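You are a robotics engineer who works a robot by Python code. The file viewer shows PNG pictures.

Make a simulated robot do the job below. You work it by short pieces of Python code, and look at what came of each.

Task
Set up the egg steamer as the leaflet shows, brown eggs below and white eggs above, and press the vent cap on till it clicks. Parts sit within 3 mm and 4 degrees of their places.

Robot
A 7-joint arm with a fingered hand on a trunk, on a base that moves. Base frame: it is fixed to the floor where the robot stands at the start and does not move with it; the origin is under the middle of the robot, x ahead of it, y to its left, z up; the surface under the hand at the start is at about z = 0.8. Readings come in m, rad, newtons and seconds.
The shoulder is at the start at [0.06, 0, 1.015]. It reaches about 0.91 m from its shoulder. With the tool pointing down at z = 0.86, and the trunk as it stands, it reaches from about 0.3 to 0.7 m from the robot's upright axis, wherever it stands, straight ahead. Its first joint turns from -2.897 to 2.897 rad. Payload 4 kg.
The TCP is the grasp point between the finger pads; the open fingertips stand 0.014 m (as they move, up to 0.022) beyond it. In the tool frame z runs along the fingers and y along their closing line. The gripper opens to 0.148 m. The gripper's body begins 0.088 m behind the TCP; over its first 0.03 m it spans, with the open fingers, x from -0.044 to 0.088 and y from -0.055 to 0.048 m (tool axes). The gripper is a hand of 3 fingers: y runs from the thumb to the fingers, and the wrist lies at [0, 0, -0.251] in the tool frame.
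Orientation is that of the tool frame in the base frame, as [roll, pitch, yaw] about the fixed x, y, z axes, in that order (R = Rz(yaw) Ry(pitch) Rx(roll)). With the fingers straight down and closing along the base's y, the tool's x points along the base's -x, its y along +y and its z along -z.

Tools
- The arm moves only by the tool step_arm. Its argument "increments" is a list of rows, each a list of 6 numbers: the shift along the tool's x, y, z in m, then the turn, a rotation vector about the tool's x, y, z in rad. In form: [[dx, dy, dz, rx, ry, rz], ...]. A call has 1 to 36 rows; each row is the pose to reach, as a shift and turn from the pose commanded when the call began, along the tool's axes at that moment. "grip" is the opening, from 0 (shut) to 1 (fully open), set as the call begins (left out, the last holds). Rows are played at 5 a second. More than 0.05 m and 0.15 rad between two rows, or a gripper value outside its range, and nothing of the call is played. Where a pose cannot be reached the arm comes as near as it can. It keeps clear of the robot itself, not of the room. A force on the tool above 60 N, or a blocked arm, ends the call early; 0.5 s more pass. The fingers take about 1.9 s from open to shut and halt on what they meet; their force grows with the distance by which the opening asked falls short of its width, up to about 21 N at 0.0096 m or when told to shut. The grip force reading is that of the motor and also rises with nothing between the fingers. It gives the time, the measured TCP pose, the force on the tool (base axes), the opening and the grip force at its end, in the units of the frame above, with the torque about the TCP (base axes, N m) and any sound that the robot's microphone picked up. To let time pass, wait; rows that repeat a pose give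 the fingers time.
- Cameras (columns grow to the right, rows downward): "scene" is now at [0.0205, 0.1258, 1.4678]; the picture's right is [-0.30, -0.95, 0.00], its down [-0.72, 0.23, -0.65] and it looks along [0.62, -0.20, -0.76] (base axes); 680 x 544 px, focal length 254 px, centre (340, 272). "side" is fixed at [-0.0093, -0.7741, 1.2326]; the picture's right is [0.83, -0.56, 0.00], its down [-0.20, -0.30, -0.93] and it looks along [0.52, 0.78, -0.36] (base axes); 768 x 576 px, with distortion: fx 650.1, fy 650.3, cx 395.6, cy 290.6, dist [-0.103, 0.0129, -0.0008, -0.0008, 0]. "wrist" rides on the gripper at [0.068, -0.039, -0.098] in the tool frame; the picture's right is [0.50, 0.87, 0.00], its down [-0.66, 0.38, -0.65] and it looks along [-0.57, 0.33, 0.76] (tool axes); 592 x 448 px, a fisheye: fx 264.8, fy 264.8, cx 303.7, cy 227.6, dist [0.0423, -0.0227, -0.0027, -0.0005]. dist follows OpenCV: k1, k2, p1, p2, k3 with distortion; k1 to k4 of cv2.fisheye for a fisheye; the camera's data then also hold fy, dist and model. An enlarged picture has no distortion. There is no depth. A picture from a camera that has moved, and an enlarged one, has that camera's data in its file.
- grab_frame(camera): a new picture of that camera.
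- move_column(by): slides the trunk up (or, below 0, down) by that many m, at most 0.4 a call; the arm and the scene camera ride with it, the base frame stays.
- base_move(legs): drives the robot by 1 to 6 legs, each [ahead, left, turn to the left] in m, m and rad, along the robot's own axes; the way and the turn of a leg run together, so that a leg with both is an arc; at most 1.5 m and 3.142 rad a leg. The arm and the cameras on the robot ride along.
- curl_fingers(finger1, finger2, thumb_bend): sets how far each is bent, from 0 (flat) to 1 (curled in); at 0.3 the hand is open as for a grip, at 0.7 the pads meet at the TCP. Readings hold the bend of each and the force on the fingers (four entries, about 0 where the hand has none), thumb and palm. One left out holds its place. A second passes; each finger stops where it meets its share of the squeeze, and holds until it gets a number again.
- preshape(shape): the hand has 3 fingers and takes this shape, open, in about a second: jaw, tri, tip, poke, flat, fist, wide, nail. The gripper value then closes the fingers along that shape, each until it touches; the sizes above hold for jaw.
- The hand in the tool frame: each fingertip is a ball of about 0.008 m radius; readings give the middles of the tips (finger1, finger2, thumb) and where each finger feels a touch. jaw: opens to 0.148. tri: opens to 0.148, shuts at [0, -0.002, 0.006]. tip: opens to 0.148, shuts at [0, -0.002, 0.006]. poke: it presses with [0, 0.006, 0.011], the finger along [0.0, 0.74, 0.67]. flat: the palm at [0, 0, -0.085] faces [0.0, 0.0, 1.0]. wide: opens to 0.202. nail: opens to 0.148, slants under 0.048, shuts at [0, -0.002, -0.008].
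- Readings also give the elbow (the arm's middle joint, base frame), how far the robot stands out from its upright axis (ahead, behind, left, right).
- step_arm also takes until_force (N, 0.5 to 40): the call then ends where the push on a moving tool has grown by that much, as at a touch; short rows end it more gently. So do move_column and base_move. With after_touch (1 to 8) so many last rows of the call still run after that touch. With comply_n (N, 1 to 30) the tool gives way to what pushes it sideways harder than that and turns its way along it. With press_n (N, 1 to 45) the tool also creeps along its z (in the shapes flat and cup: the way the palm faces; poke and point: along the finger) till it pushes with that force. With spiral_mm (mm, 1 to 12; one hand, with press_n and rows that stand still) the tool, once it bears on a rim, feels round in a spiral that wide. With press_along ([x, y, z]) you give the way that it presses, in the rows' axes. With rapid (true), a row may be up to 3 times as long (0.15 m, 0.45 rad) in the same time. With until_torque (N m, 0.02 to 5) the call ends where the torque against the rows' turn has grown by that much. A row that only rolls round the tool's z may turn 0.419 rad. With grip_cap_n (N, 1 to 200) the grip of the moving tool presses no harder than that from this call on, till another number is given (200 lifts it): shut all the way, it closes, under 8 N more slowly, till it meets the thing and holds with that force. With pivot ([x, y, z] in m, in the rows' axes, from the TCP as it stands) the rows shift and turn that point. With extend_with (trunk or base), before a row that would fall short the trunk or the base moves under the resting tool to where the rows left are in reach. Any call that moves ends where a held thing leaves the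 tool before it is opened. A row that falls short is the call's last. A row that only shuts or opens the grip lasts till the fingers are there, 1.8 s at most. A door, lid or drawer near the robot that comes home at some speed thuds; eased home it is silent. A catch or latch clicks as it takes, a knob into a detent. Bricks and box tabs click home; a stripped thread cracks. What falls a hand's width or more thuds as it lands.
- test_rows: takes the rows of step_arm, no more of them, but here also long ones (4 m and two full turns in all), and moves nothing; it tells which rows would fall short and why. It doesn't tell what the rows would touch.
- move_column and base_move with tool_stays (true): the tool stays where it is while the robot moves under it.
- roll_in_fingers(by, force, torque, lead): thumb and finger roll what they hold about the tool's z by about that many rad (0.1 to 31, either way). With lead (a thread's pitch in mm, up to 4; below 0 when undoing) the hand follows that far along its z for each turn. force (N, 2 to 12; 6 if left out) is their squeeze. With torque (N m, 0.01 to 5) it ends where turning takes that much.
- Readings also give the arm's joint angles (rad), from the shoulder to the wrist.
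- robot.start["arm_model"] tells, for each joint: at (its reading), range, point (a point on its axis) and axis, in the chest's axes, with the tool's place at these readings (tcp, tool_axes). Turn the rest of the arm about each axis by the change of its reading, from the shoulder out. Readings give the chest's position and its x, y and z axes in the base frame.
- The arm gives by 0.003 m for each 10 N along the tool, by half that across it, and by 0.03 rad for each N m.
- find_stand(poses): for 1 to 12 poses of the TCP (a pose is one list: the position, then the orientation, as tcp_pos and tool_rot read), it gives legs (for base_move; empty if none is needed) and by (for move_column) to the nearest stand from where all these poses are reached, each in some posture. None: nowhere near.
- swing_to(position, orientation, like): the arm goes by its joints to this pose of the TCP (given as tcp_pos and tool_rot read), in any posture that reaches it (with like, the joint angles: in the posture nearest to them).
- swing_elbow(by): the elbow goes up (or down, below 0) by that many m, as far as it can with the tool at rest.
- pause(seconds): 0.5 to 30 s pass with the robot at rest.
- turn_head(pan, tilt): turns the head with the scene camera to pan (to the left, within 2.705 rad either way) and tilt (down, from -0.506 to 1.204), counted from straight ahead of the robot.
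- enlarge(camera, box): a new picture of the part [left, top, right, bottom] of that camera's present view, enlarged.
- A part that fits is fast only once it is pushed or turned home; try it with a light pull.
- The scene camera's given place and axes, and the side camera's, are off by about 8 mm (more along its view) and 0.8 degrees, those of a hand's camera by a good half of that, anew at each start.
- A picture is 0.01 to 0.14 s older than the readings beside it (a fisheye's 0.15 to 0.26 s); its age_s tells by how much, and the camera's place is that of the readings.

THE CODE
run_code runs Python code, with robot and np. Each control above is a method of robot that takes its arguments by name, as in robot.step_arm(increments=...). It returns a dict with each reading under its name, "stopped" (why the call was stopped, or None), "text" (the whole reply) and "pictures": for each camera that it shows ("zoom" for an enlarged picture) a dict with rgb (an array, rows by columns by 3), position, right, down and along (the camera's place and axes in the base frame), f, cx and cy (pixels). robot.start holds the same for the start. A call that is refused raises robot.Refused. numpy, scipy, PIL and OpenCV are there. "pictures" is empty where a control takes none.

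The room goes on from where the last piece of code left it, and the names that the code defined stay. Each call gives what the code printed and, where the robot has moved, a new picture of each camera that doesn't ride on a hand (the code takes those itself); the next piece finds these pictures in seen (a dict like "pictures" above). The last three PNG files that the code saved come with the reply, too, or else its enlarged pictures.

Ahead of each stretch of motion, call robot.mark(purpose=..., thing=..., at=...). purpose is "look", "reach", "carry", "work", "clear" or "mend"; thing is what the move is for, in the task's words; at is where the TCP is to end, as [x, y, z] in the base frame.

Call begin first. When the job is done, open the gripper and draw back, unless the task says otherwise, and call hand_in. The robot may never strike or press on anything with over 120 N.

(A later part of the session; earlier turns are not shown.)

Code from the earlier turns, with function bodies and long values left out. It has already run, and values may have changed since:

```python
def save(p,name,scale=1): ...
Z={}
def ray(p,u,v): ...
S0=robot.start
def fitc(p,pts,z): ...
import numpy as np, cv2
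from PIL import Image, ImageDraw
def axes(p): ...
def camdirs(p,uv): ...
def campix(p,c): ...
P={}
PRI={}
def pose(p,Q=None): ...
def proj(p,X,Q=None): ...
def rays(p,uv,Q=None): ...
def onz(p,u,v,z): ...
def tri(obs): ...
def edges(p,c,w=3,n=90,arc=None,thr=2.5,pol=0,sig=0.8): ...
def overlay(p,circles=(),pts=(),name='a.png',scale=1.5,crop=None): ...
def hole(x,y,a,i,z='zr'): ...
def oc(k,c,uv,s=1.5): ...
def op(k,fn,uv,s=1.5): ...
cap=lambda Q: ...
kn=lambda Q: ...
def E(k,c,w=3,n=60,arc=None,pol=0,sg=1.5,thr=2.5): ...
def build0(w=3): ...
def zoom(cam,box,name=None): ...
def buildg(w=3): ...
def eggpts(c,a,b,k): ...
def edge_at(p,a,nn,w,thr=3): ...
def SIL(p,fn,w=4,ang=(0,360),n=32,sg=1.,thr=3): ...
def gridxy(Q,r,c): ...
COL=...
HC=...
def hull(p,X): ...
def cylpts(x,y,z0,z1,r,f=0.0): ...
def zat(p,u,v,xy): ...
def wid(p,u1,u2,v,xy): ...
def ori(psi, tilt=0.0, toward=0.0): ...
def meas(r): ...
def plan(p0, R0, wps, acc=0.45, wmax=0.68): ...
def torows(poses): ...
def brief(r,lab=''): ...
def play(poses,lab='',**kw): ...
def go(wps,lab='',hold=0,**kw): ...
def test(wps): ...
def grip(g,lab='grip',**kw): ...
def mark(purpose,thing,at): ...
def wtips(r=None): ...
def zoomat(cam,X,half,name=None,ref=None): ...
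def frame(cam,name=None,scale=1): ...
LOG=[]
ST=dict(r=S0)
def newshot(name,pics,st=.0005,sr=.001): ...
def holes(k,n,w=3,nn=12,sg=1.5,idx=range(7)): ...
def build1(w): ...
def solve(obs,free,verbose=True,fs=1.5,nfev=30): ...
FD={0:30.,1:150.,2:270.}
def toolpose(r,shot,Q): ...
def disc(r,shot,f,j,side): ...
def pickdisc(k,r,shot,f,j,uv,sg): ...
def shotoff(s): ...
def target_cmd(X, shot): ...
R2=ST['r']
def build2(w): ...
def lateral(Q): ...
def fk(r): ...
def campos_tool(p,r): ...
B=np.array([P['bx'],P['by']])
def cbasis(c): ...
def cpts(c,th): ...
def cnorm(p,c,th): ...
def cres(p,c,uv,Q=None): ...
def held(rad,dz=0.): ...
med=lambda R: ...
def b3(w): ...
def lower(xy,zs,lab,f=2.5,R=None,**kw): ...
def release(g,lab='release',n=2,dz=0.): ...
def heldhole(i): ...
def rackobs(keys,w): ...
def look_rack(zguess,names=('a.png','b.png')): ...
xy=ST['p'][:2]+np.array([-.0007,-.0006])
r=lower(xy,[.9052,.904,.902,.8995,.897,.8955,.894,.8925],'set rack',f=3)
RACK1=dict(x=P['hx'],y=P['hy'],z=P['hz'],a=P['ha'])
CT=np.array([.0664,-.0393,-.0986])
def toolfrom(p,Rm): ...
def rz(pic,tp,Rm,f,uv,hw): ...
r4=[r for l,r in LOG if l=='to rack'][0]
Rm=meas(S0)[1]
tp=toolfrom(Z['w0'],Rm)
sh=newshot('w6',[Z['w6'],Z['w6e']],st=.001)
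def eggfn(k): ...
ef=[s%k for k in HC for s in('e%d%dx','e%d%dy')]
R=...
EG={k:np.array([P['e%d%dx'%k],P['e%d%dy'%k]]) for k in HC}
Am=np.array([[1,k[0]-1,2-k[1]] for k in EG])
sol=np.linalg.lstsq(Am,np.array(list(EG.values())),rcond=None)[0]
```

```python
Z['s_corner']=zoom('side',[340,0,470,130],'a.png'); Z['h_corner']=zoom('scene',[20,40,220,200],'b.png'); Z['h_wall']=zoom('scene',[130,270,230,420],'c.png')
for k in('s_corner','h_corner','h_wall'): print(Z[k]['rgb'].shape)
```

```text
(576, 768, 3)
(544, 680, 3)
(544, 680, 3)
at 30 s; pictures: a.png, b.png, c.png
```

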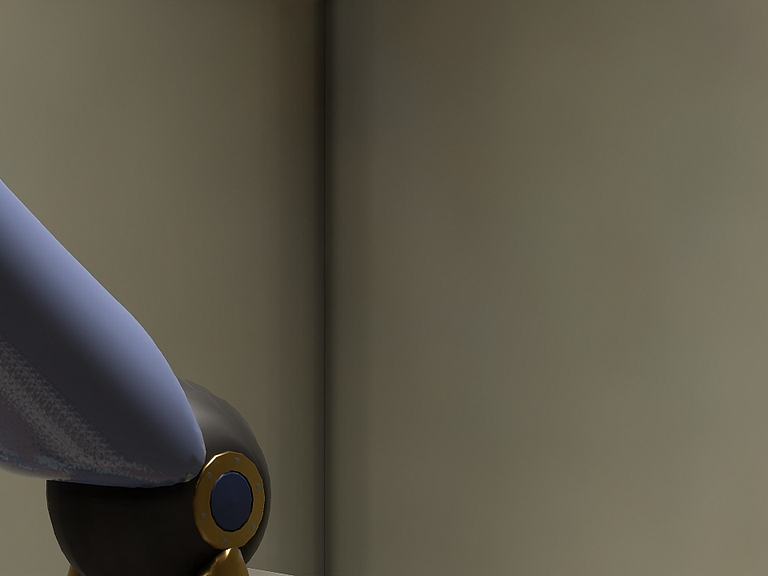

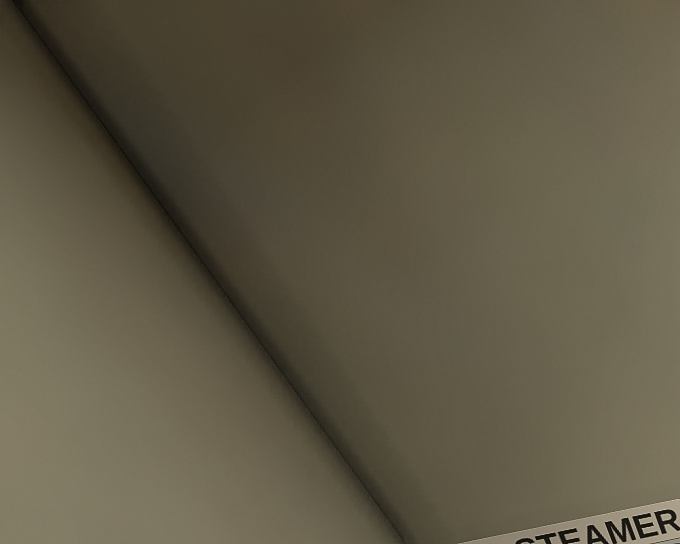

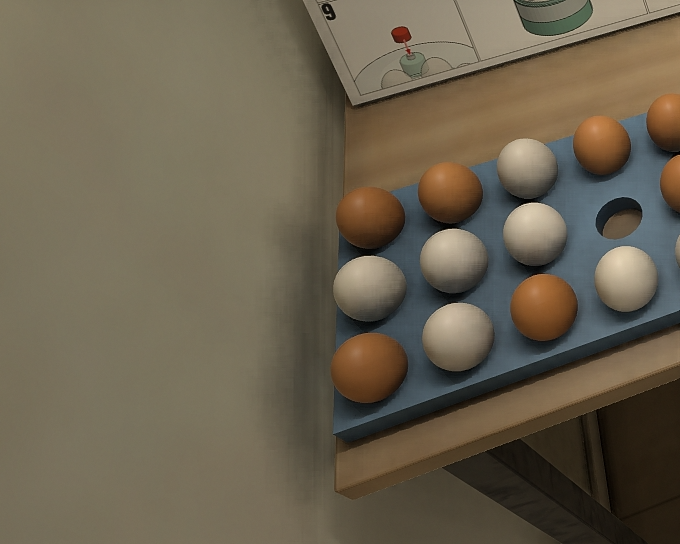

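```python
def az(p,uv):
    o,d=rays(p,[uv]); return o[:2],d[0][:2]/np.linalg.norm(d[0][:2])
for us,uh in[((325,100),(400,536)),((324.5,500),(132,168)),((325,300),(230,300))]:
    o1,d1=az(Z['s_corner'],us);o2,d2=az(Z['h_corner'],uh); t=np.linalg.solve(np.c_[d1,-d2],o2-o1); print('corner',o1+t[0]*d1)
print('table edge',onz(Z['h_wall'],345,130,.801),onz(Z['h_wall'],335,489,.801))
print('leaflet',onz(Z['h_wall'],353,106,.803),tri([(Z['h_all'],138,204),(Z['s_all'],366,127)]),tri([(Z['h_all'],289,174),(Z['s_all'],505,150)]),onz(Z['s_all'],434,310,.801))
for uv in [(186,190),(208,340),(226,530)]: print('skirting foot',onz(Z['h_floor'],uv[0]+20,uv[1],0))
```

```text
corner [0.8336 0.5139]
corner [0.8343 0.5152]
corner [0.8334 0.5134]
table edge [0.5748 0.4779 0.801 ] [0.2751 0.4599 0.801 ]
leaflet [0.5976 0.4723 0.803 ] (array([0.7441, 0.4804, 1.0649]), [0.9, 0.9]) (array([0.7675, 0.059 , 1.065 ]), [2.4, 2.4]) [0.6275 0.0629 0.801 ]
skirting foot [0.3171 0.4646 0.    ]
skirting foot [0.1382 0.4548 0.    ]
skirting foot [-0.0446  0.4558  0.    ]
at 30 s; pictures: none, as the robot has not moved
```

```python
src3='''
def hand_spheres(o):
    rt=o/2+.008; S=[]; d=o-.046
    for f in range(3):
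        a=np.radians(FD[f]); e=np.array([np.cos(a),np.sin(a),0]); zz=np.array([0,0,1.])
        mid=e*(.057+.25*d)+zz*(-.0425-.08*d)
        dis=e*((.047 if f<2 else .040)+.45*d)+zz*((-.009 if f<2 else -.013)-.05*d)
        tip=e*(rt+.0015)+zz*.0055; bas=e*.040+zz*-.088
        for t in(0,.25,.5): S.append([*(tip+(dis-tip)*t),.0095])
        S.append([*dis,.0095])
        for t in(.25,.5,.75): S.append([*(dis+(mid-dis)*t),.009])
        S.append([*mid,.011])
        for t in(.25,.5,.75): S.append([*(mid+(bas-mid)*t),.0105])
        S.append([*(e*.038+zz*-.104),.019])
    S+=[[0,0,-.115,.04],[0,0,-.15,.036],[0,0,-.18,.036],[0,0,-.21,.038],[0,0,-.251,.05],[.076,-.044,-.106,.021]]
    return np.array(S)
EA,EB=.0212,.029
def d_egg(X,c):
    q=X-c; rr=np.hypot(q[...,0],q[...,1]); z=q[...,2]
    t=np.arctan2(z*EA,rr*EB)
    for i in range(3):
        ex=(EA*EA-EB*EB)*np.cos(t)**3/EA; ez=(EB*EB-EA*EA)*np.sin(t)**3/EB
        rx=EA*np.cos(t)-ex; rz_=EB*np.sin(t)-ez; qx=rr-ex; qz=z-ez; k=np.hypot(rx,rz_)/np.maximum(np.hypot(qx,qz),1e-9)
        t=np.arctan2((qz*k+ez)/EB,(qx*k+ex)/EA)
    return np.hypot(rr-EA*np.cos(t),z-EB*np.sin(t))*np.sign((rr/EA)**2+(z/EB)**2-1)
def d_cyl(X,c,r,z0,z1):
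    a=np.hypot(X[...,0]-c[0],X[...,1]-c[1])-r; b=np.maximum(X[...,2]-z1,z0-X[...,2])
    return np.minimum(np.maximum(a,b),0)+np.hypot(np.maximum(a,0),np.maximum(b,0))
def d_wall(X): return (.512-.0585*(.834-X[...,0]))-X[...,1]
def d_leaf(X):
    u=X[...,0]+.0585*(X[...,1]-.27)-.612; h=X[...,2]-.8
    d=np.where(h<.265+(-u+.145)*.55*0,(-u*.877+h*.48),np.hypot(np.maximum(.145-u,0),h-.265))
    return np.hypot(np.maximum(d,0),np.maximum(.055-X[...,1],0))
def tcp_for(c,Rm,dz): return np.array(c)+np.array([0,0,dz])-Rm@np.array([0,0,.006])
def clear(c,Rm,dz,o,others,top,rack=None,stack=.867,detail=False):
    S=hand_spheres(o); X=tcp_for(c,Rm,dz)+S[:,:3]@Rm.T
    X=X[None]+np.array([0,.006,.014,.025])[:,None,None]*np.array([0,0,1.]); r=S[:,3]
    D={}
    if len(others): D['eggs']=min((d_egg(X,e)-r).min() for e in others)
    D['wall']=(d_wall(X)-r).min()-.002; D['leaf']=(d_leaf(X)-r).min()-.005
    if rack is None:
        D['top']=(X[...,2]-r-top).min()+.003
        D['steamer']=(d_cyl(X,B,.1012,.8,stack)-r).min()
    else:
        D['top']=(X[...,2]-r-top).min()+.003
        D['knob']=min((d_cyl(X,rack,.009,top,top+.04)-r).min(),(d_cyl(X,rack,.012,top+.037,top+.0465)-r).min())
        rr=np.hypot(X[...,0]-rack[0],X[...,1]-rack[1]); D['lip']=(np.hypot(np.maximum(abs(rr-.093)-.0022,0),np.maximum(X[...,2]-top-.003,0))-r).min()+.003
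    if detail: return {k:round(v*1000,1) for k,v in D.items()}
    return min(D.values())
def holexy(RK,i): a=RK['a']+i*2*np.pi/7; return np.array([RK['x']+P['Rh']*np.cos(a),RK['y']+P['Rh']*np.sin(a)])
'''
open('col.py','w').write(src3); exec(src3)
def scan(k,left,stack=.867,o=.052,dz=.002,tilts=(0,),psis=np.arange(-75,106,5),tw=(-87,)):
    c=[*EG[k],.836]; others=[np.array([*EG[j],.836]) for j in left if j!=k and np.linalg.norm(EG[j]-EG[k])<.1]
    out=[]
    for tl in tilts:
        for t_ in (tw if tl else (0,)):
            for ps in psis: out.append((round(clear(c,ori(ps,tl,t_),dz,o,others,.821,stack=stack)*1000,1),int(ps),tl,t_))
    return out,c,others
left=set(EG)
for k in [(1,4),(2,4),(2,3),(0,2),(2,1),(2,0),(0,0)]:
    for tl in ((0,) if k[1]>0 else (0,5,10,15)):
        out,c,oth=scan(k,left,tilts=(tl,),dz=.002+tl*.0002)
        b=max(out); print(k,tl,[(p,v) for v,p,_,_ in out if v>=min(b[0]-1,5)],clear(c,ori(b[1],tl,-87),.002+tl*.0002,.052,oth,.821,detail=True))
    left.remove(k)
```

```text
(1, 4) 0 [(-60, np.float64(1.3)), (65, np.float64(2.0))] {'eggs': np.float64(2.0), 'wall': np.float64(217.0), 'leaf': np.float64(158.9), 'top': np.float64(11.0), 'steamer': np.float64(14.5)}
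(2, 4) 0 [(30, np.float64(-0.9)), (35, np.float64(-1.0))] {'eggs': np.float64(2.5), 'wall': np.float64(226.6), 'leaf': np.float64(116.8), 'top': np.float64(11.0), 'steamer': np.float64(-0.9)}
(2, 3) 0 [(-20, np.float64(5.0)), (-15, np.float64(6.0)), (-10, np.float64(5.7)), (-5, np.float64(6.3)), (0, np.float64(7.7)), (5, np.float64(9.8)), (10, np.float64(11.0)), (15, np.float64(11.0)), (20, np.float64(9.5)), (25, np.float64(6.1)), (100, np.float64(5.0)), (105, np.float64(6.0))] {'eggs': np.float64(12.7), 'wall': np.float64(178.6), 'leaf': np.float64(108.3), 'top': np.float64(11.0), 'steamer': np.float64(41.8)}
(0, 2) 0 [(30, np.float64(-0.6)), (35, np.float64(-0.9))] {'eggs': np.float64(-0.6), 'wall': np.float64(110.7), 'leaf': np.float64(221.9), 'top': np.float64(11.0), 'steamer': np.float64(117.1)}
(2, 1) 0 [(-25, np.float64(0.6))] {'eggs': np.float64(0.6), 'wall': np.float64(51.7), 'leaf': np.float64(97.4), 'top': np.float64(11.0), 'steamer': np.float64(159.9)}
(2, 0) 0 [(-5, np.float64(4.6)), (0, np.float64(3.8))] {'eggs': np.float64(7.4), 'wall': np.float64(4.6), 'leaf': np.float64(100.5), 'top': np.float64(11.0), 'steamer': np.float64(210.4)}
(2, 0) 5 [(-10, np.float64(7.8)), (-5, np.float64(7.6))] {'eggs': np.float64(11.0), 'wall': np.float64(7.8), 'leaf': np.float64(100.3), 'top': np.float64(9.0), 'steamer': np.float64(207.0)}
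(2, 0) 10 [(-20, np.float64(5.8)), (-15, np.float64(7.1)), (-10, np.float64(7.0)), (-5, np.float64(6.9)), (100, np.float64(5.8)), (105, np.float64(7.1))] {'eggs': np.float64(14.5), 'wall': np.float64(9.0), 'leaf': np.float64(105.0), 'top': np.float64(7.1), 'steamer': np.float64(193.3)}
(2, 0) 15 [(-30, np.float64(5.7)), (-25, np.float64(5.9)), (-20, np.float64(5.5)), (-15, np.float64(5.2)), (-10, np.float64(5.0)), (-5, np.float64(4.9)), (90, np.float64(5.1)), (95, np.float64(5.9)), (100, np.float64(5.5)), (105, np.float64(5.2))] {'eggs': np.float64(7.8), 'wall': np.float64(8.1), 'leaf': np.float64(104.4), 'top': np.float64(5.9), 'steamer': np.float64(172.1)}
(0, 0) 0 [(25, np.float64(-3.2))] {'eggs': np.float64(-3.2), 'wall': np.float64(-2.3), 'leaf': np.float64(219.1), 'top': np.float64(11.0), 'steamer': np.float64(225.8)}
(0, 0) 5 [(30, np.float64(-1.4))] {'eggs': np.float64(-1.4), 'wall': np.float64(-0.8), 'leaf': np.float64(223.6), 'top': np.float64(9.2), 'steamer': np.float64(222.4)}
(0, 0) 10 [(35, np.float64(1.1))] {'eggs': np.float64(1.1), 'wall': np.float64(1.4), 'leaf': np.float64(221.1), 'top': np.float64(7.8), 'steamer': np.float64(210.9)}
(0, 0) 15 [(40, np.float64(3.7))] {'eggs': np.float64(3.7), 'wall': np.float64(4.4), 'leaf': np.float64(218.4), 'top': np.float64(6.6), 'steamer': np.float64(195.8)}
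at 30 s; pictures: none, as the robot has not moved
```

```python
import time
def best(k,left,stack=.867,o=.048,dzs=(.004,),tilts=(0,6,12),psis=np.arange(-60,100,5),cap=6.):
    c=[*EG[k],.836]; others=[np.array([*EG[j],.836]) for j in left if j!=k and np.linalg.norm(EG[j]-EG[k])<.1]
    res={}
    for tl in tilts:
        out=[]
        for dz in dzs:
            for t_ in (range(-180,180,30) if tl else (0,)):
                for ps in psis: out.append((round(float(clear(c,ori(ps,tl,t_),dz,o,others,.821,stack=stack))*1000,1),int(ps),tl,t_,dz))
        res[tl]=sorted(out,reverse=True)[:3]
        if res[tl][0][0]>=cap: break
    return res
t0=time.time(); left=set(EG)
for k in [(2,3),(2,4),(1,4),(0,2),(2,1),(2,0),(0,0)]:
    print(k,best(k,left)); left.remove(k)
print(time.time()-t0)
def place_scan(RK,i,filled,tl=0,tw=0,dz=.004,o=.048,psis=np.arange(-90,121,5)):
    zc=RK['z']+.0146; c=[*holexy(RK,i),zc]; oth=[np.array([*holexy(RK,j),zc]) for j in filled if j!=i and (j-i)%7 in(1,6)]
    return [(int(ps),round(float(clear(c,ori(ps,tl,tw+ps),dz,o,oth,RK['z'],rack=(RK['x'],RK['y'])))*1000,1)) for ps in psis]
print(np.degrees(RACK1['a']))
for f in([],[1],[1,6]): print(f,place_scan(RACK1,0,f,psis=np.arange(-180,180,5)))
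```

```text
(2, 3) {0: [(1.7, -25, 0, 0, 0.004), (0.9, 30, 0, 0, 0.004), (0.1, 35, 0, 0, 0.004)], 6: [(1.9, 35, 6, -90, 0.004), (1.8, 30, 6, 120, 0.004), (1.8, 30, 6, 90, 0.004)], 12: [(2.2, -30, 12, -90, 0.004), (2.1, -30, 12, -60, 0.004), (1.9, 30, 12, 60, 0.004)]}
(2, 4) {0: [(9.8, -45, 0, 0, 0.004), (7.8, -50, 0, 0, 0.004), (7.6, 75, 0, 0, 0.004)]}
(1, 4) {0: [(13.0, 90, 0, 0, 0.004), (13.0, 85, 0, 0, 0.004), (13.0, 80, 0, 0, 0.004)]}
(0, 2) {0: [(0.7, 30, 0, 0, 0.004), (0.1, 35, 0, 0, 0.004), (-1.7, 25, 0, 0, 0.004)], 6: [(1.9, 35, 6, -90, 0.004), (1.7, 35, 6, -60, 0.004), (1.7, 30, 6, 120, 0.004)], 12: [(2.0, 30, 12, 60, 0.004), (1.8, 35, 12, -30, 0.004), (1.8, 35, 12, -150, 0.004)]}
(2, 1) {0: [(1.8, -25, 0, 0, 0.004), (0.2, 95, 0, 0, 0.004), (-0.7, -20, 0, 0, 0.004)], 6: [(1.8, -25, 6, 0, 0.004), (1.8, -25, 6, -180, 0.004), (1.5, -25, 6, 150, 0.004)], 12: [(2.4, -30, 12, -90, 0.004), (2.2, -30, 12, -60, 0.004), (1.8, -25, 12, -180, 0.004)]}
(2, 0) {0: [(4.6, 0, 0, 0, 0.004), (4.6, -5, 0, 0, 0.004), (4.1, -10, 0, 0, 0.004)], 6: [(9.4, -10, 6, -90, 0.004), (9.1, -5, 6, -30, 0.004), (8.9, -10, 6, -60, 0.004)]}
(0, 0) {0: [(-1.6, 25, 0, 0, 0.004), (-3.8, 20, 0, 0, 0.004), (-4.5, 30, 0, 0, 0.004)], 6: [(-0.3, 30, 6, -60, 0.004), (-0.4, 30, 6, -120, 0.004), (-0.5, 30, 6, -90, 0.004)], 12: [(2.1, 40, 12, -90, 0.004), (1.8, 35, 12, -60, 0.004), (1.1, 35, 12, -120, 0.004)]}
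8.43423581123352
93.62332538455135
[] [(-180, 9.6), (-175, 9.6), (-170, 9.6), (-165, 9.6), (-160, 9.6), (-155, 9.6), (-150, 9.6), (-145, 9.5), (-140, 5.2), (-135, 1.1), (-130, -2.7), (-125, -5.8), (-120, -7.9), (-115, -8.3), (-110, -6.9), (-105, -4.2), (-100, -0.7), (-95, 3.3), (-90, 7.6), (-85, 9.6), (-80, 9.6), (-75, 9.6), (-70, 9.6), (-65, 9.6), (-60, 9.6), (-55, 9.6), (-50, 9.6), (-45, 9.6), (-40, 9.6), (-35, 9.6), (-30, 9.6), (-25, 9.6), (-20, 6.7), (-15, 3.2), (-10, 0.2), (-5, -1.8), (0, -2.8), (5, -3.1), (10, -2.3), (15, -0.8), (20, 1.8), (25, 5.1), (30, 8.9), (35, 9.6), (40, 9.6), (45, 9.6), (50, 9.6), (55, 9.6), (60, 9.6), (65, 9.6), (70, 9.6), (75, 9.6), (80, 9.6), (85, 9.6), (90, 9.6), (95, 9.5), (100, 5.2), (105, 1.1), (110, -2.7), (115, -5.8), (120, -7.9), (125, -8.3), (130, -6.9), (135, -4.2), (140, -0.7), (145, 3.3), (150, 7.6), (155, 9.6), (160, 9.6), (165, 9.6), (170, 9.6), (175, 9.6)]
[1] [(-180, -16.6), (-175, -15.5), (-170, -13.0), (-165, -9.9), (-160, -7.1), (-155, -4.0), (-150, -0.7), (-145, 2.6), (-140, 5.2), (-135, 1.1), (-130, -2.7), (-125, -5.8), (-120, -7.9), (-115, -8.3), (-110, -6.9), (-105, -4.2), (-100, -0.7), (-95, 2.4), (-90, -0.4), (-85, -3.1), (-80, -5.5), (-75, -7.6), (-70, -9.3), (-65, -10.4), (-60, -10.7), (-55, -10.2), (-50, -8.9), (-45, -7.0), (-40, -4.9), (-35, -2.4), (-30, 0.3), (-25, 3.1), (-20, 5.9), (-15, 3.2), (-10, 0.2), (-5, -1.8), (0, -2.8), (5, -3.1), (10, -2.3), (15, -0.8), (20, 1.8), (25, 1.8), (30, -1.6), (35, -4.8), (40, -7.9), (45, -10.8), (50, -13.8), (55, -15.9), (60, -16.6), (65, -15.5), (70, -13.0), (75, -9.9), (80, -7.1), (85, -4.0), (90, -0.7), (95, 2.6), (100, 5.2), (105, 1.1), (110, -2.7), (115, -5.8), (120, -7.9), (125, -8.3), (130, -6.9), (135, -4.2), (140, -0.7), (145, 1.8), (150, -1.6), (155, -4.8), (160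, -7.9), (165, -10.8), (170, -13.8), (175, -15.9)]
[1, 6] [(-180, -16.6), (-175, -16.3), (-170, -16.5), (-165, -14.9), (-160, -12.2), (-155, -9.2), (-150, -6.2), (-145, -3.1), (-140, 0.3), (-135, 1.1), (-130, -2.7), (-125, -5.8), (-120, -7.9), (-115, -8.3), (-110, -6.9), (-105, -4.2), (-100, -0.7), (-95, 2.4), (-90, -0.4), (-85, -3.1), (-80, -5.5), (-75, -7.6), (-70, -9.3), (-65, -11.7), (-60, -14.5), (-55, -16.3), (-50, -16.5), (-45, -14.9), (-40, -12.2), (-35, -9.2), (-30, -6.2), (-25, -3.1), (-20, 0.3), (-15, 3.2), (-10, 0.2), (-5, -1.8), (0, -2.8), (5, -3.1), (10, -2.3), (15, -0.8), (20, 1.8), (25, 1.8), (30, -1.6), (35, -4.8), (40, -7.9), (45, -10.8), (50, -13.8), (55, -15.9), (60, -16.6), (65, -15.5), (70, -13.0), (75, -9.9), (80, -8.4), (85, -6.5), (90, -4.2), (95, -1.6), (100, 1.1), (105, 1.1), (110, -2.7), (115, -5.8), (120, -7.9), (125, -8.3), (130, -6.9), (135, -4.2), (140, -0.7), (145, 1.8), (150, -1.6), (155, -4.8), (160, -7.9), (165, -10.8), (170, -13.8), (175, -15.9)]
at 30 s; pictures: none, as the robot has not moved
```

```python
src4='''
def eggM(c):
    n=np.array([c[3],c[4],1.]); n/=np.linalg.norm(n); return EA*np.eye(3)+(EB-EA)*np.outer(n,n)
def contour(p,c,n=48):
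    o,_=pose(p); M=eggM(c); q=np.linalg.solve(M,o-np.array(c[:3])); D=np.linalg.norm(q); w=q/D
    u=np.cross(w,[.01,.02,1]); u/=np.linalg.norm(u); v=np.cross(w,u); th=np.linspace(0,2*np.pi,n,endpoint=False)
    f=lambda t:np.array(c[:3])+(w/D+np.sqrt(1-1/D**2)*(np.cos(t)[:,None]*u+np.sin(t)[:,None]*v))@M
    X=f(th); a=proj(p,X); t=proj(p,f(th+1e-3))-a; t/=np.linalg.norm(t,axis=1)[:,None]; nn=np.stack([t[:,1],-t[:,0]],1)
    nn*=np.sign(((a-a.mean(0))*nn).sum(1))[:,None]
    return X,a,nn
def hidden(o,X,sph,eggs,zmin):
    h=X[:,2]<zmin; d=X-o; L=np.linalg.norm(d,axis=1); d=d/L[:,None]
    if len(sph):
        v=sph[:,:3]-o; t=np.clip(d@v.T,0,L[:,None]+.004); dist=np.linalg.norm(v[None]-t[...,None]*d[:,None],axis=-1)
        h|=((dist<sph[:,3]+.0015)&(np.linalg.norm(v,axis=1)>.045)).any(1)
    for e in eggs:
        s=np.array([EA,EA,EB])+.001; v=(np.array(e[:3])-o)/s; dd=d/s; k=np.linalg.norm(dd,axis=1); t=np.clip((dd@v)/k**2,0,L)
        h|=np.linalg.norm(v-t[:,None]*dd,axis=1)<1
    return h
def egg_obs(p,fn,w,sph=(),eggs=(),zmin=0,n=48,sg=1.,thr=2.):
    c=fn(P); X,a,nn=contour(p,c,n); o,_=pose(p); k=~hidden(o,X,sph,eggs,zmin)
    U,N=edge_at(p,a[k],nn[k],w,thr) if k.any() else (np.zeros((0,2)),None)
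    sc=p['f']/np.linalg.norm(np.array(c[:3])-o)*.024; cd=camdirs(p,U) if len(U) else None
    def res(Q):
        c=fn(Q); o,A=pose(p,Q); Mi=np.linalg.inv(eggM(c)); d=cd@A@Mi; d/=np.linalg.norm(d,axis=1)[:,None]; q=Mi@(np.array(c[:3])-o)
        return (np.linalg.norm(np.cross(d,q),axis=1)-1)*sc
    return ('f',p,res,U,sg)
def hand_world(r=None):
    r=r or ST['r']; S=hand_spheres(r['opening']); Rm=meas(r)[1]; return np.c_[fk(r)+S[:,:3]@Rm.T,S[:,3]]
def knob_spheres(RK): return np.array([[RK['x'],RK['y'],RK['z']+z,.0095 if z<.035 else .013] for z in np.arange(.005,.043,.006)])
def E2(p,c,w=2,n=60,arc=None,sph=(),eggs=(),sg=1.):
    U=edges(p,c(P),w=w,n=n,arc=arc)
    if len(U):
        o,d=rays(p,U); X=o+d*((c(P)[2]-o[2])/d[:,2])[:,None]; U=U[~hidden(o,X,sph,eggs,0)]
    return ('c',p,c,U,sg)
def setegg(nm,c):
    ks=[nm+s for s in('x','y','z','u','v')]; P.update(zip(ks,map(float,list(c)+[0,0][:5-len(c)]))); PRI[ks[3]]=PRI[ks[4]]=(0,.15)
    return ks,(lambda Q:[Q[k] for k in ks])
def tiltdeg(c): return np.degrees(np.arctan(np.hypot(c[3],c[4])))
'''
open('egg.py','w').write(src4); exec(src4)
left=set(EG)
for k in [(1,4),(2,3),(2,4),(0,2),(2,1),(2,0),(0,0)]:
    for dz in(.006,.008):
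        print(k,dz,{a:b[0] for a,b in best(k,left,o=.047,dzs=(dz,),tilts=(0,) if k[1] else (0,6,12,16),psis=np.arange(-60,100,2 if k[1] else 4)).items()})
    left.remove(k)
```

```text
(1, 4) 0.006 {0: (4.0, -58, 0, 0, 0.006)}
(1, 4) 0.008 {0: (4.6, -58, 0, 0, 0.008)}
(2, 3) 0.006 {0: (2.6, 32, 0, 0, 0.006)}
(2, 3) 0.008 {0: (3.0, 32, 0, 0, 0.008)}
(2, 4) 0.006 {0: (15.0, 66, 0, 0, 0.006)}
(2, 4) 0.008 {0: (17.0, 64, 0, 0, 0.008)}
(0, 2) 0.006 {0: (2.4, 32, 0, 0, 0.006)}
(0, 2) 0.008 {0: (2.9, 32, 0, 0, 0.008)}
(2, 1) 0.006 {0: (2.2, -26, 0, 0, 0.006)}
(2, 1) 0.008 {0: (2.8, -26, 0, 0, 0.008)}
(2, 0) 0.006 {0: (4.6, 0, 0, 0, 0.006), 6: (10.6, -8, 6, -90, 0.006)}
(2, 0) 0.008 {0: (4.6, 0, 0, 0, 0.008), 6: (11.0, -8, 6, -90, 0.008)}
(0, 0) 0.006 {0: (-1.3, 24, 0, 0, 0.006), 6: (0.0, 32, 6, -90, 0.006), 12: (2.4, 36, 12, -60, 0.006), 16: (5.1, 44, 16, -90, 0.006)}
(0, 0) 0.008 {0: (-0.8, 24, 0, 0, 0.008), 6: (0.0, 32, 6, -90, 0.008), 12: (2.9, 36, 12, -90, 0.008), 16: (5.1, 44, 16, -90, 0.008)}
at 30 s; pictures: none, as the robot has not moved
```

```python
LEFT=set(EG); G_OPEN=.31; DZ=.006
def pick_clear(k,psi,tl=0,tw=0,stack=.867,dz=DZ):
    return clear([*EG[k],.836],ori(psi,tl,tw),dz,.0475,[np.array([*EG[j],.836]) for j in LEFT if j!=k],.821,stack=stack,detail=True)
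def place_opts(RK,i,filled,psi,tl=0,tw=0,need=6.5,dz=DZ):
    s=place_scan(RK,i,filled,tl,tw-psi,dz=dz,o=.045,psis=np.arange(-90,121,2)); m=min(need,max(v for _,v in s)-.3)
    return min([x for x in s if x[1]>=m],key=lambda x:abs(x[0]-psi))
for ps in(-58,60,62,64,66): print(ps,pick_clear((1,4),ps))
fl=[]
for k,ps,tl,tw,i in[((1,4),63,0,0,4),((2,3),32,0,0,3),((0,2),32,0,0,5),((2,1),-26,0,0,2),((2,0),-3,0,0,6),((0,0),42,15,-90,1),((2,4),30,0,0,0)]:
    print(k,ps,[(j,place_opts(RACK1,j,fl,ps,tl,tw)) for j in range(7) if j not in fl and (not fl or (j+1)%7 in fl or (j-1)%7 in fl)]); fl.append(i)
```

```text
-58 {'eggs': np.float64(3.9), 'wall': np.float64(218.1), 'leaf': np.float64(159.5), 'top': np.float64(15.0), 'steamer': np.float64(11.8)}
60 {'eggs': np.float64(1.2), 'wall': np.float64(218.2), 'leaf': np.float64(163.9), 'top': np.float64(15.0), 'steamer': np.float64(13.1)}
62 {'eggs': np.float64(2.4), 'wall': np.float64(218.1), 'leaf': np.float64(163.3), 'top': np.float64(15.0), 'steamer': np.float64(14.3)}
64 {'eggs': np.float64(3.7), 'wall': np.float64(218.1), 'leaf': np.float64(162.8), 'top': np.float64(15.0), 'steamer': np.float64(15.7)}
66 {'eggs': np.float64(3.3), 'wall': np.float64(218.2), 'leaf': np.float64(162.3), 'top': np.float64(15.0), 'steamer': np.float64(17.0)}
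(1, 4) 63 [(0, (62, 11.6)), (1, (78, 7.3)), (2, (62, 11.6)), (3, (64, 7.6)), (4, (62, 8.7)), (5, (62, 11.6)), (6, (46, 7.7))]
(2, 3) 32 [(3, (14, 5.8)), (5, (-76, 6.7))]
(0, 2) 32 [(2, (84, 7.0)), (5, (-76, 6.7))]
(2, 1) -26 [(2, (84, 7.0)), (6, (-26, 6.5))]
(2, 0) -3 [(1, (32, 6.8)), (6, (-24, 6.4))]
(0, 0) 42 [(0, (-90, 7.2)), (1, (34, 6.4))]
(2, 4) 30 [(0, (22, 4.3))]
at 30 s; pictures: none, as the robot has not moved
```

```python
import itertools,functools
def order_plan(RK,picks,psi0,need=6.):
    @functools.lru_cache(None)
    def opts(i,nb,tl,rel):
        s=place_scan(RK,i,list(nb),tl,rel,dz=DZ,o=.045,psis=np.arange(-80,111,2)); mx=max(v for _,v in s); m=min(need,mx-.3)
        return [x for x in s if x[1]>=m],max(0,need-mx)
    bestp=None
    for st in range(7):
        for bits in itertools.product((0,1),repeat=5):
            lo=hi=st; seq=[st]
            for b in bits+(1,):
                if b: hi+=1; seq.append(hi%7)
                else: lo-=1; seq.append(lo%7)
            cost=0; out=[]; prev=psi0
            for n,(i,(k,ps,tl,tw)) in enumerate(zip(seq,picks)):
                nb=tuple(j for j in seq[:n] if (j-i)%7 in(1,6)); o,pen=opts(i,nb,tl,tw-ps if tl else 0)
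                nx=picks[n+1][1] if n<6 else ps
                x=min(o,key=lambda x:abs(x[0]-ps)+abs(x[0]-nx)-x[1]); cost+=abs(x[0]-ps)+abs(x[0]-nx)+pen*30+(n*.3*min(i,7-i)*5); out.append((k,ps,tl,tw,i,x[0],x[1]))
            if bestp is None or cost<bestp[0]: bestp=(cost,out)
    return bestp
cost,PLAN=order_plan(RACK1,[((1,4),64,0,0),((2,3),32,0,0),((0,2),32,0,0),((0,0),42,15,-90),((2,1),-26,0,0),((2,0),-3,0,0),((2,4),15,0,0)],0)
print(cost); [print(x) for x in PLAN]
LEFT2=LEFT; LEFT={(2,4),(2,2),(0,4),(0,3),(1,2)}; print([(ps,min(pick_clear((2,4),ps).values())) for ps in range(-30,70,10)]); LEFT=LEFT2
```

```text
420.0
((1, 4), 64, 0, 0, 4, 32, 11.6)
((2, 3), 32, 0, 0, 3, 14, 5.8)
((0, 2), 32, 0, 0, 2, 82, 6.0)
((0, 0), 42, 15, -90, 5, 40, 5.5)
((2, 1), -26, 0, 0, 6, -26, 6.5)
((2, 0), -3, 0, 0, 1, 32, 6.8)
((2, 4), 15, 0, 0, 0, 22, 4.3)
[(-30, np.float64(1.6)), (-20, np.float64(-2.8)), (-10, np.float64(-5.5)), (0, np.float64(-6.3)), (10, np.float64(-5.5)), (20, np.float64(-2.8)), (30, np.float64(1.7)), (40, np.float64(7.4)), (50, np.float64(14.2)), (60, np.float64(15.0))]
at 30 s; pictures: none, as the robot has not moved
```

```python
PLAN[6]=((2,4),50,0,0,0,22,4.3)
src5='''
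def look_tray(k,show=None):
    r=ST['r']; sph=hand_world(r); c0=[*EG[k],.836]
    w=frame('wrist'); Z['wl']=w; wz=zoomat('wrist',c0,.075,ref=w); Z['wlz']=wz; sh=newshot('wl',[w,wz],st=.003)
    PRI['wl_2']=(0,.004)
    al=[np.array([*EG[j],.836]) for j in LEFT]; near=[j for j in LEFT if np.linalg.norm(EG[j]-EG[k])<.14]
    def ob(p,j,fn,w_,sg=1.): return egg_obs(p,fn,w_,sph,[np.array([*EG[i],.836]) for i in LEFT if i!=j],.823,n=36,sg=sg)
    for w_ in(4,2.5,2):
        O=[ob(w,j,lambda Q,j=j:[*EG[j],.836,0,0],w_,.7) for j in near]+[ob(wz,j,lambda Q,j=j:[*EG[j],.836,0,0],w_*1.5) for j in near]
        R=solve(O,sh,False,fs=.7,nfev=10)
    Rm=meas(r)[1]; tp=toolfrom(w,Rm); m=med(R)
    ks,fn=setegg('pk',c0); s=zoomat('side',c0,.07); h=zoomat('scene',c0,.08); Z['sl']=s; Z['hl']=h
    for w_ in(3,2): R=solve([ob(wz,k,fn,w_*1.5),ob(s,k,fn,w_*1.5),ob(h,k,fn,w_)],ks,False,fs=.7,nfev=10)
    c=np.array(fn(P)); print('  fit',np.median(m),'hand by picture',tp,'fk',fk(r),'cmd',ST['p']); print('  egg off mm',np.round((c[:3]-c0)*1000,1),'lean',np.round(np.degrees(c[3:]),1),[len(x) for x in R],med(R))
    if show:
        overlay(wz,pts=np.concatenate([contour(wz,[*EG[j],.836,0,0],30)[1] for j in near]),name=show)
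    return tp,c,np.median(m)
def hover_pick(k,psi,tl,tw,zclear,thing):
    Rm=ori(psi,tl,tw); t=tcp_for([*EG[k],.836],Rm,DZ); p0=ST['p'].copy(); hv=t+[0,0,.040+tl*.0004]
    mark('reach',thing,t)
    zt=max(zclear,hv[2]+.035)
    w=[([p0[0],p0[1],zclear+.012],ST['R'],.12,.016),([hv[0],hv[1],zt],Rm,.22,.03),(hv,Rm,.1,0)]
    return go(w,'hover %s'%(k,),hold=2)
'''
open('egg2.py','w').write(src5); exec(src5)
mark('clear','lower egg rack',[*ST['p'][:2],.945])
release(G_OPEN,n=1,dz=.0003)
k,ps,tl,tw,i,pp,_=PLAN[0]
r=hover_pick(k,ps,tl,tw,.935,'brown egg')
tp,c,q=look_tray(k,'a.png'); save(Z['sl'],'b.png'); save(Z['wl'],'c.png',1.5)
```

```text
release t=31.8 tcp [0.4676 0.0551 0.8949] err mm [ 0.   0.5 -0.3] mrad [ 3. -2. -4.] F [-0.5, -0.1, 0.5] T [0.0, -0.01, -0.05] open 0.0461 gf 0.0 ff [0.1, 0.1, 0.1, 0.1, 0.0, 0.0] stop None
    ["joints allow a turn about the tool's z of: [5.411, -2.443]"]
hover (1, 4) t=35.0 tcp [0.4085 0.1981 0.888 ] err mm [ 0.3 -0.4  0. ] mrad [ 2.  2. -3.] F [-0.1, -0.2, 0.3] T [0.02, 0.02, -0.01] open 0.0463 gf 0.1 ff [0.1, 0.1, 0.0, 0.1, 0.0, 0.0] stop None
    ['mean force: [-0.58, 0.23, -0.21]', "joints allow a turn about the tool's z of: [6.109, -1.745]"]
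  fit 0.2 hand by picture [0.4072 0.1981 0.8884] fk [0.4084 0.1988 0.8884] cmd [0.4082 0.1985 0.888 ]
  egg off mm [-0.1  0.  -0.1] lean [0.5 0.5] [36, 20, 17] [0.2, 0.31, 0.18]
at 35 s; pictures: scene, side, a.png, b.png, c.png
```

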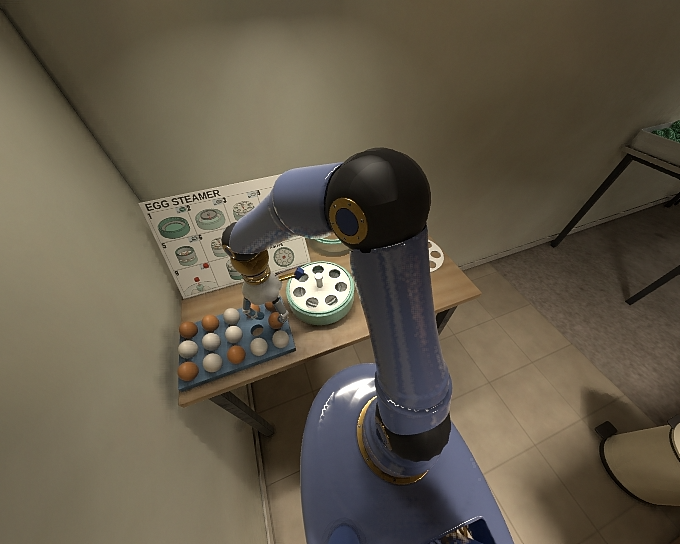

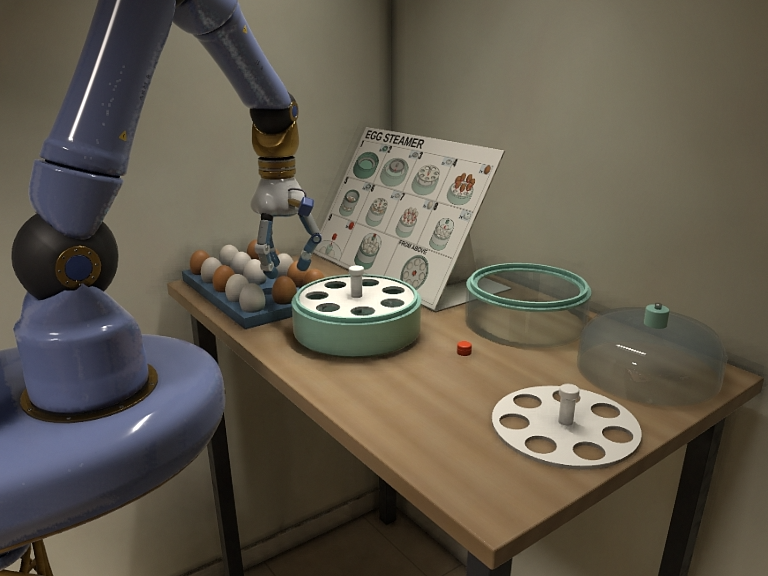

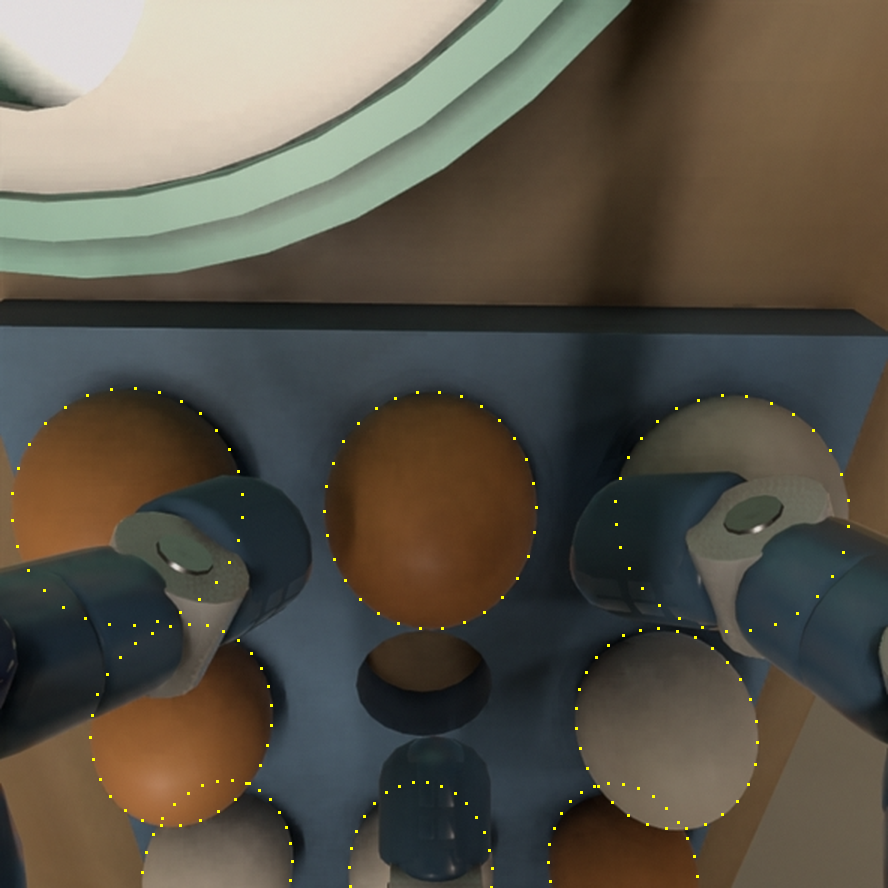

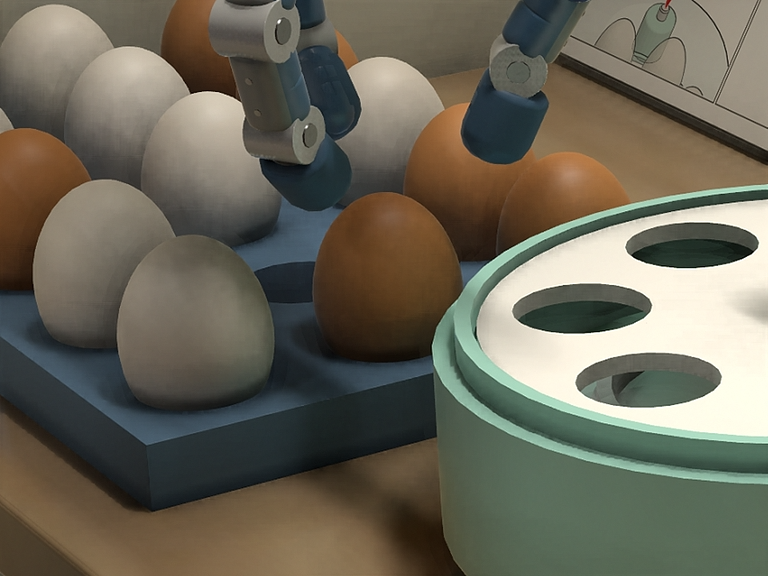

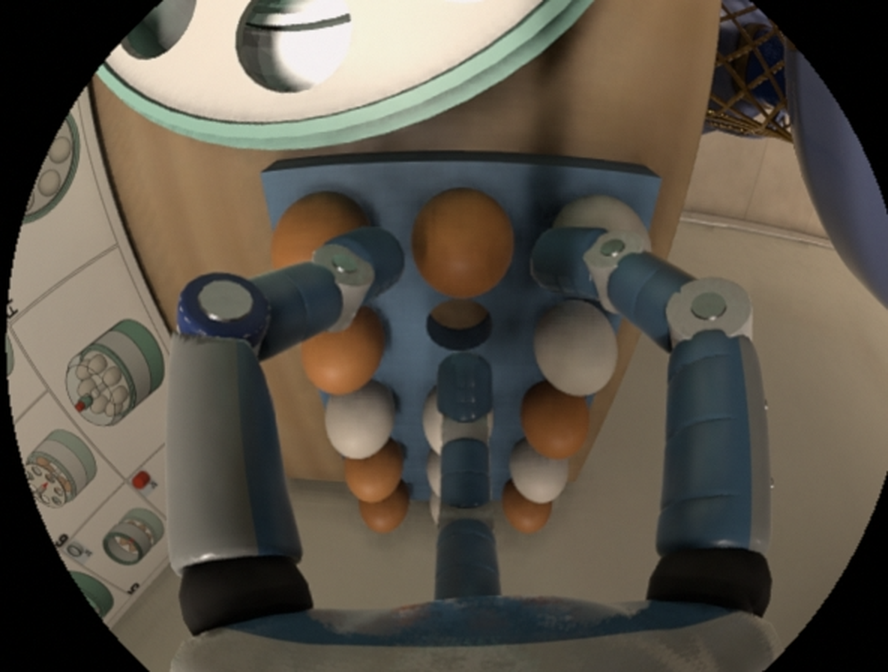

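```python
def descend_grip(k,tp,gain=.7,cap=6):
    Rm=ST['R']; t=tcp_for([*EG[k],.836],Rm,DZ); t[:2]+=gain*(ST['p']-tp)[:2]
    r=go([(t,Rm,.07,0)],'down'); 
    if r['stopped'] or max(r['finger forces'])>.6: print('CONTACT'); return None
    r=play([(t,Rm)],'grip',grip=0.,grip_cap_n=cap); print(r['fingertips'],fk(r)); return r
def fit_held(c0,others,zmin,statics,w0=5,show=None,nm='he',extra=(),hs=(.07,.06,.08)):
    r=ST['r']; sph=hand_world(r)
    if len(extra): sph=np.r_[sph,extra]
    w=frame('wrist'); wz=zoomat('wrist',c0,.04,ref=w); s=zoomat('side',c0,hs[0]); h=zoomat('scene',c0,hs[2]); Z.update(wl=w,wlz=wz,sl=s,hl=h)
    sh=newshot('wl',[w,wz],st=.002); ks,fn=setegg(nm,c0); al=list(others)+[c0]
    for w_ in(3,2): R=solve(statics(w,w_,sph,al),sh,False,fs=.7,nfev=10)
    for w_ in(w0,3,2,2):
        O=[egg_obs(wz,fn,w_*3,sph,others,zmin,n=72,sg=1.),egg_obs(s,fn,w_*1.5,sph,others,zmin,n=72),egg_obs(h,fn,w_,sph,others,zmin,n=60)]
        R=solve(O+(statics(w,1.5,sph,al) if w_==2 else []),ks+(sh if w_==2 else []),False,fs=.7,nfev=10)
    c=np.array(fn(P)); tp=toolfrom(w,meas(r)[1])
    print('  egg',c[:3],'lean',np.round(np.degrees(c[3:]),1),'n',[len(x) for x in R[:3]],med(R[:3]),'static',np.round(np.median(med(R[3:])),2),'hand',tp,'egg-hand mm',np.round((c[:3]-tp)*1000,1))
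    if show:
        ims=[overlay(p,pts=contour(p,c,36)[1],name=None,scale=600/p['rgb'].shape[0]) for p in(wz,s,h)]
        ims[1]=ims[1].crop((100,0,700,600)); ims[2]=ims[2].crop((75,0,675,600))
        im=Image.new('RGB',(1800,600)); [im.paste(m,(600*j,0)) for j,m in enumerate(ims)]; im.save(show)
    return c,tp
def tray_statics(k):
    near=[j for j in LEFT if j!=k and np.linalg.norm(EG[j]-EG[k])<.14]
    return lambda w,w_,sph,al:[egg_obs(w,lambda Q,j=j:[*EG[j],.836,0,0],w_,sph,[np.array([*EG[i],.836]) for i in LEFT if i!=j],.823,n=36,sg=.7) for j in near]
r=descend_grip(k,tp)
c,tp=fit_held([*EG[k],.836],[np.array([*EG[j],.836]) for j in LEFT if j!=k],.823,tray_statics(k),show='a.png')
```

```text
down t=36.3 tcp [0.4094 0.1986 0.8478] err mm [ 0.4 -0.2 -0.2] mrad [-0. -1. -3.] F [-1.3, 0.4, -0.4] T [-0.02, 0.02, -0.01] open 0.0463 gf 0.1 ff [0.1, 0.0, 0.0, 0.0, 0.0, 0.1] stop None
    ["joints allow a turn about the tool's z of: [6.109, -1.745]"]
grip t=37.6 tcp [0.4092 0.1988 0.8474] err mm [ 0.2 -0.  -0.6] mrad [-0. -1. -3.] F [-0.6, 0.5, 0.5] T [0.02, 0.0, -0.01] open 0.0393 gf 3.6 ff [3.4, 3.9, 0.0, 0.0, 2.5, 0.1] stop None
    ['mean force: [0.16, 0.07, 0.27]', 'touch: [[0.0181, 0.0113, 0.0072], [-0.0181, 0.0096, 0.0067], [-0.0002, -0.0208, 0.006]]', "joints allow a turn about the tool's z of: [6.109, -1.745]"]
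[[0.0233, 0.0126, 0.0057], [-0.0227, 0.0127, 0.0069], [0.0005, -0.0265, 0.0045]] [0.4088 0.1987 0.8486]
  egg [0.4082 0.1985 0.836 ] lean [0.2 0.3] n [44, 25, 18] [0.32, 0.14, 0.25] static 0.13 hand [0.408  0.1988 0.8481] egg-hand mm [  0.2  -0.3 -12.1]
at 38 s; pictures: scene, side, a.png
```

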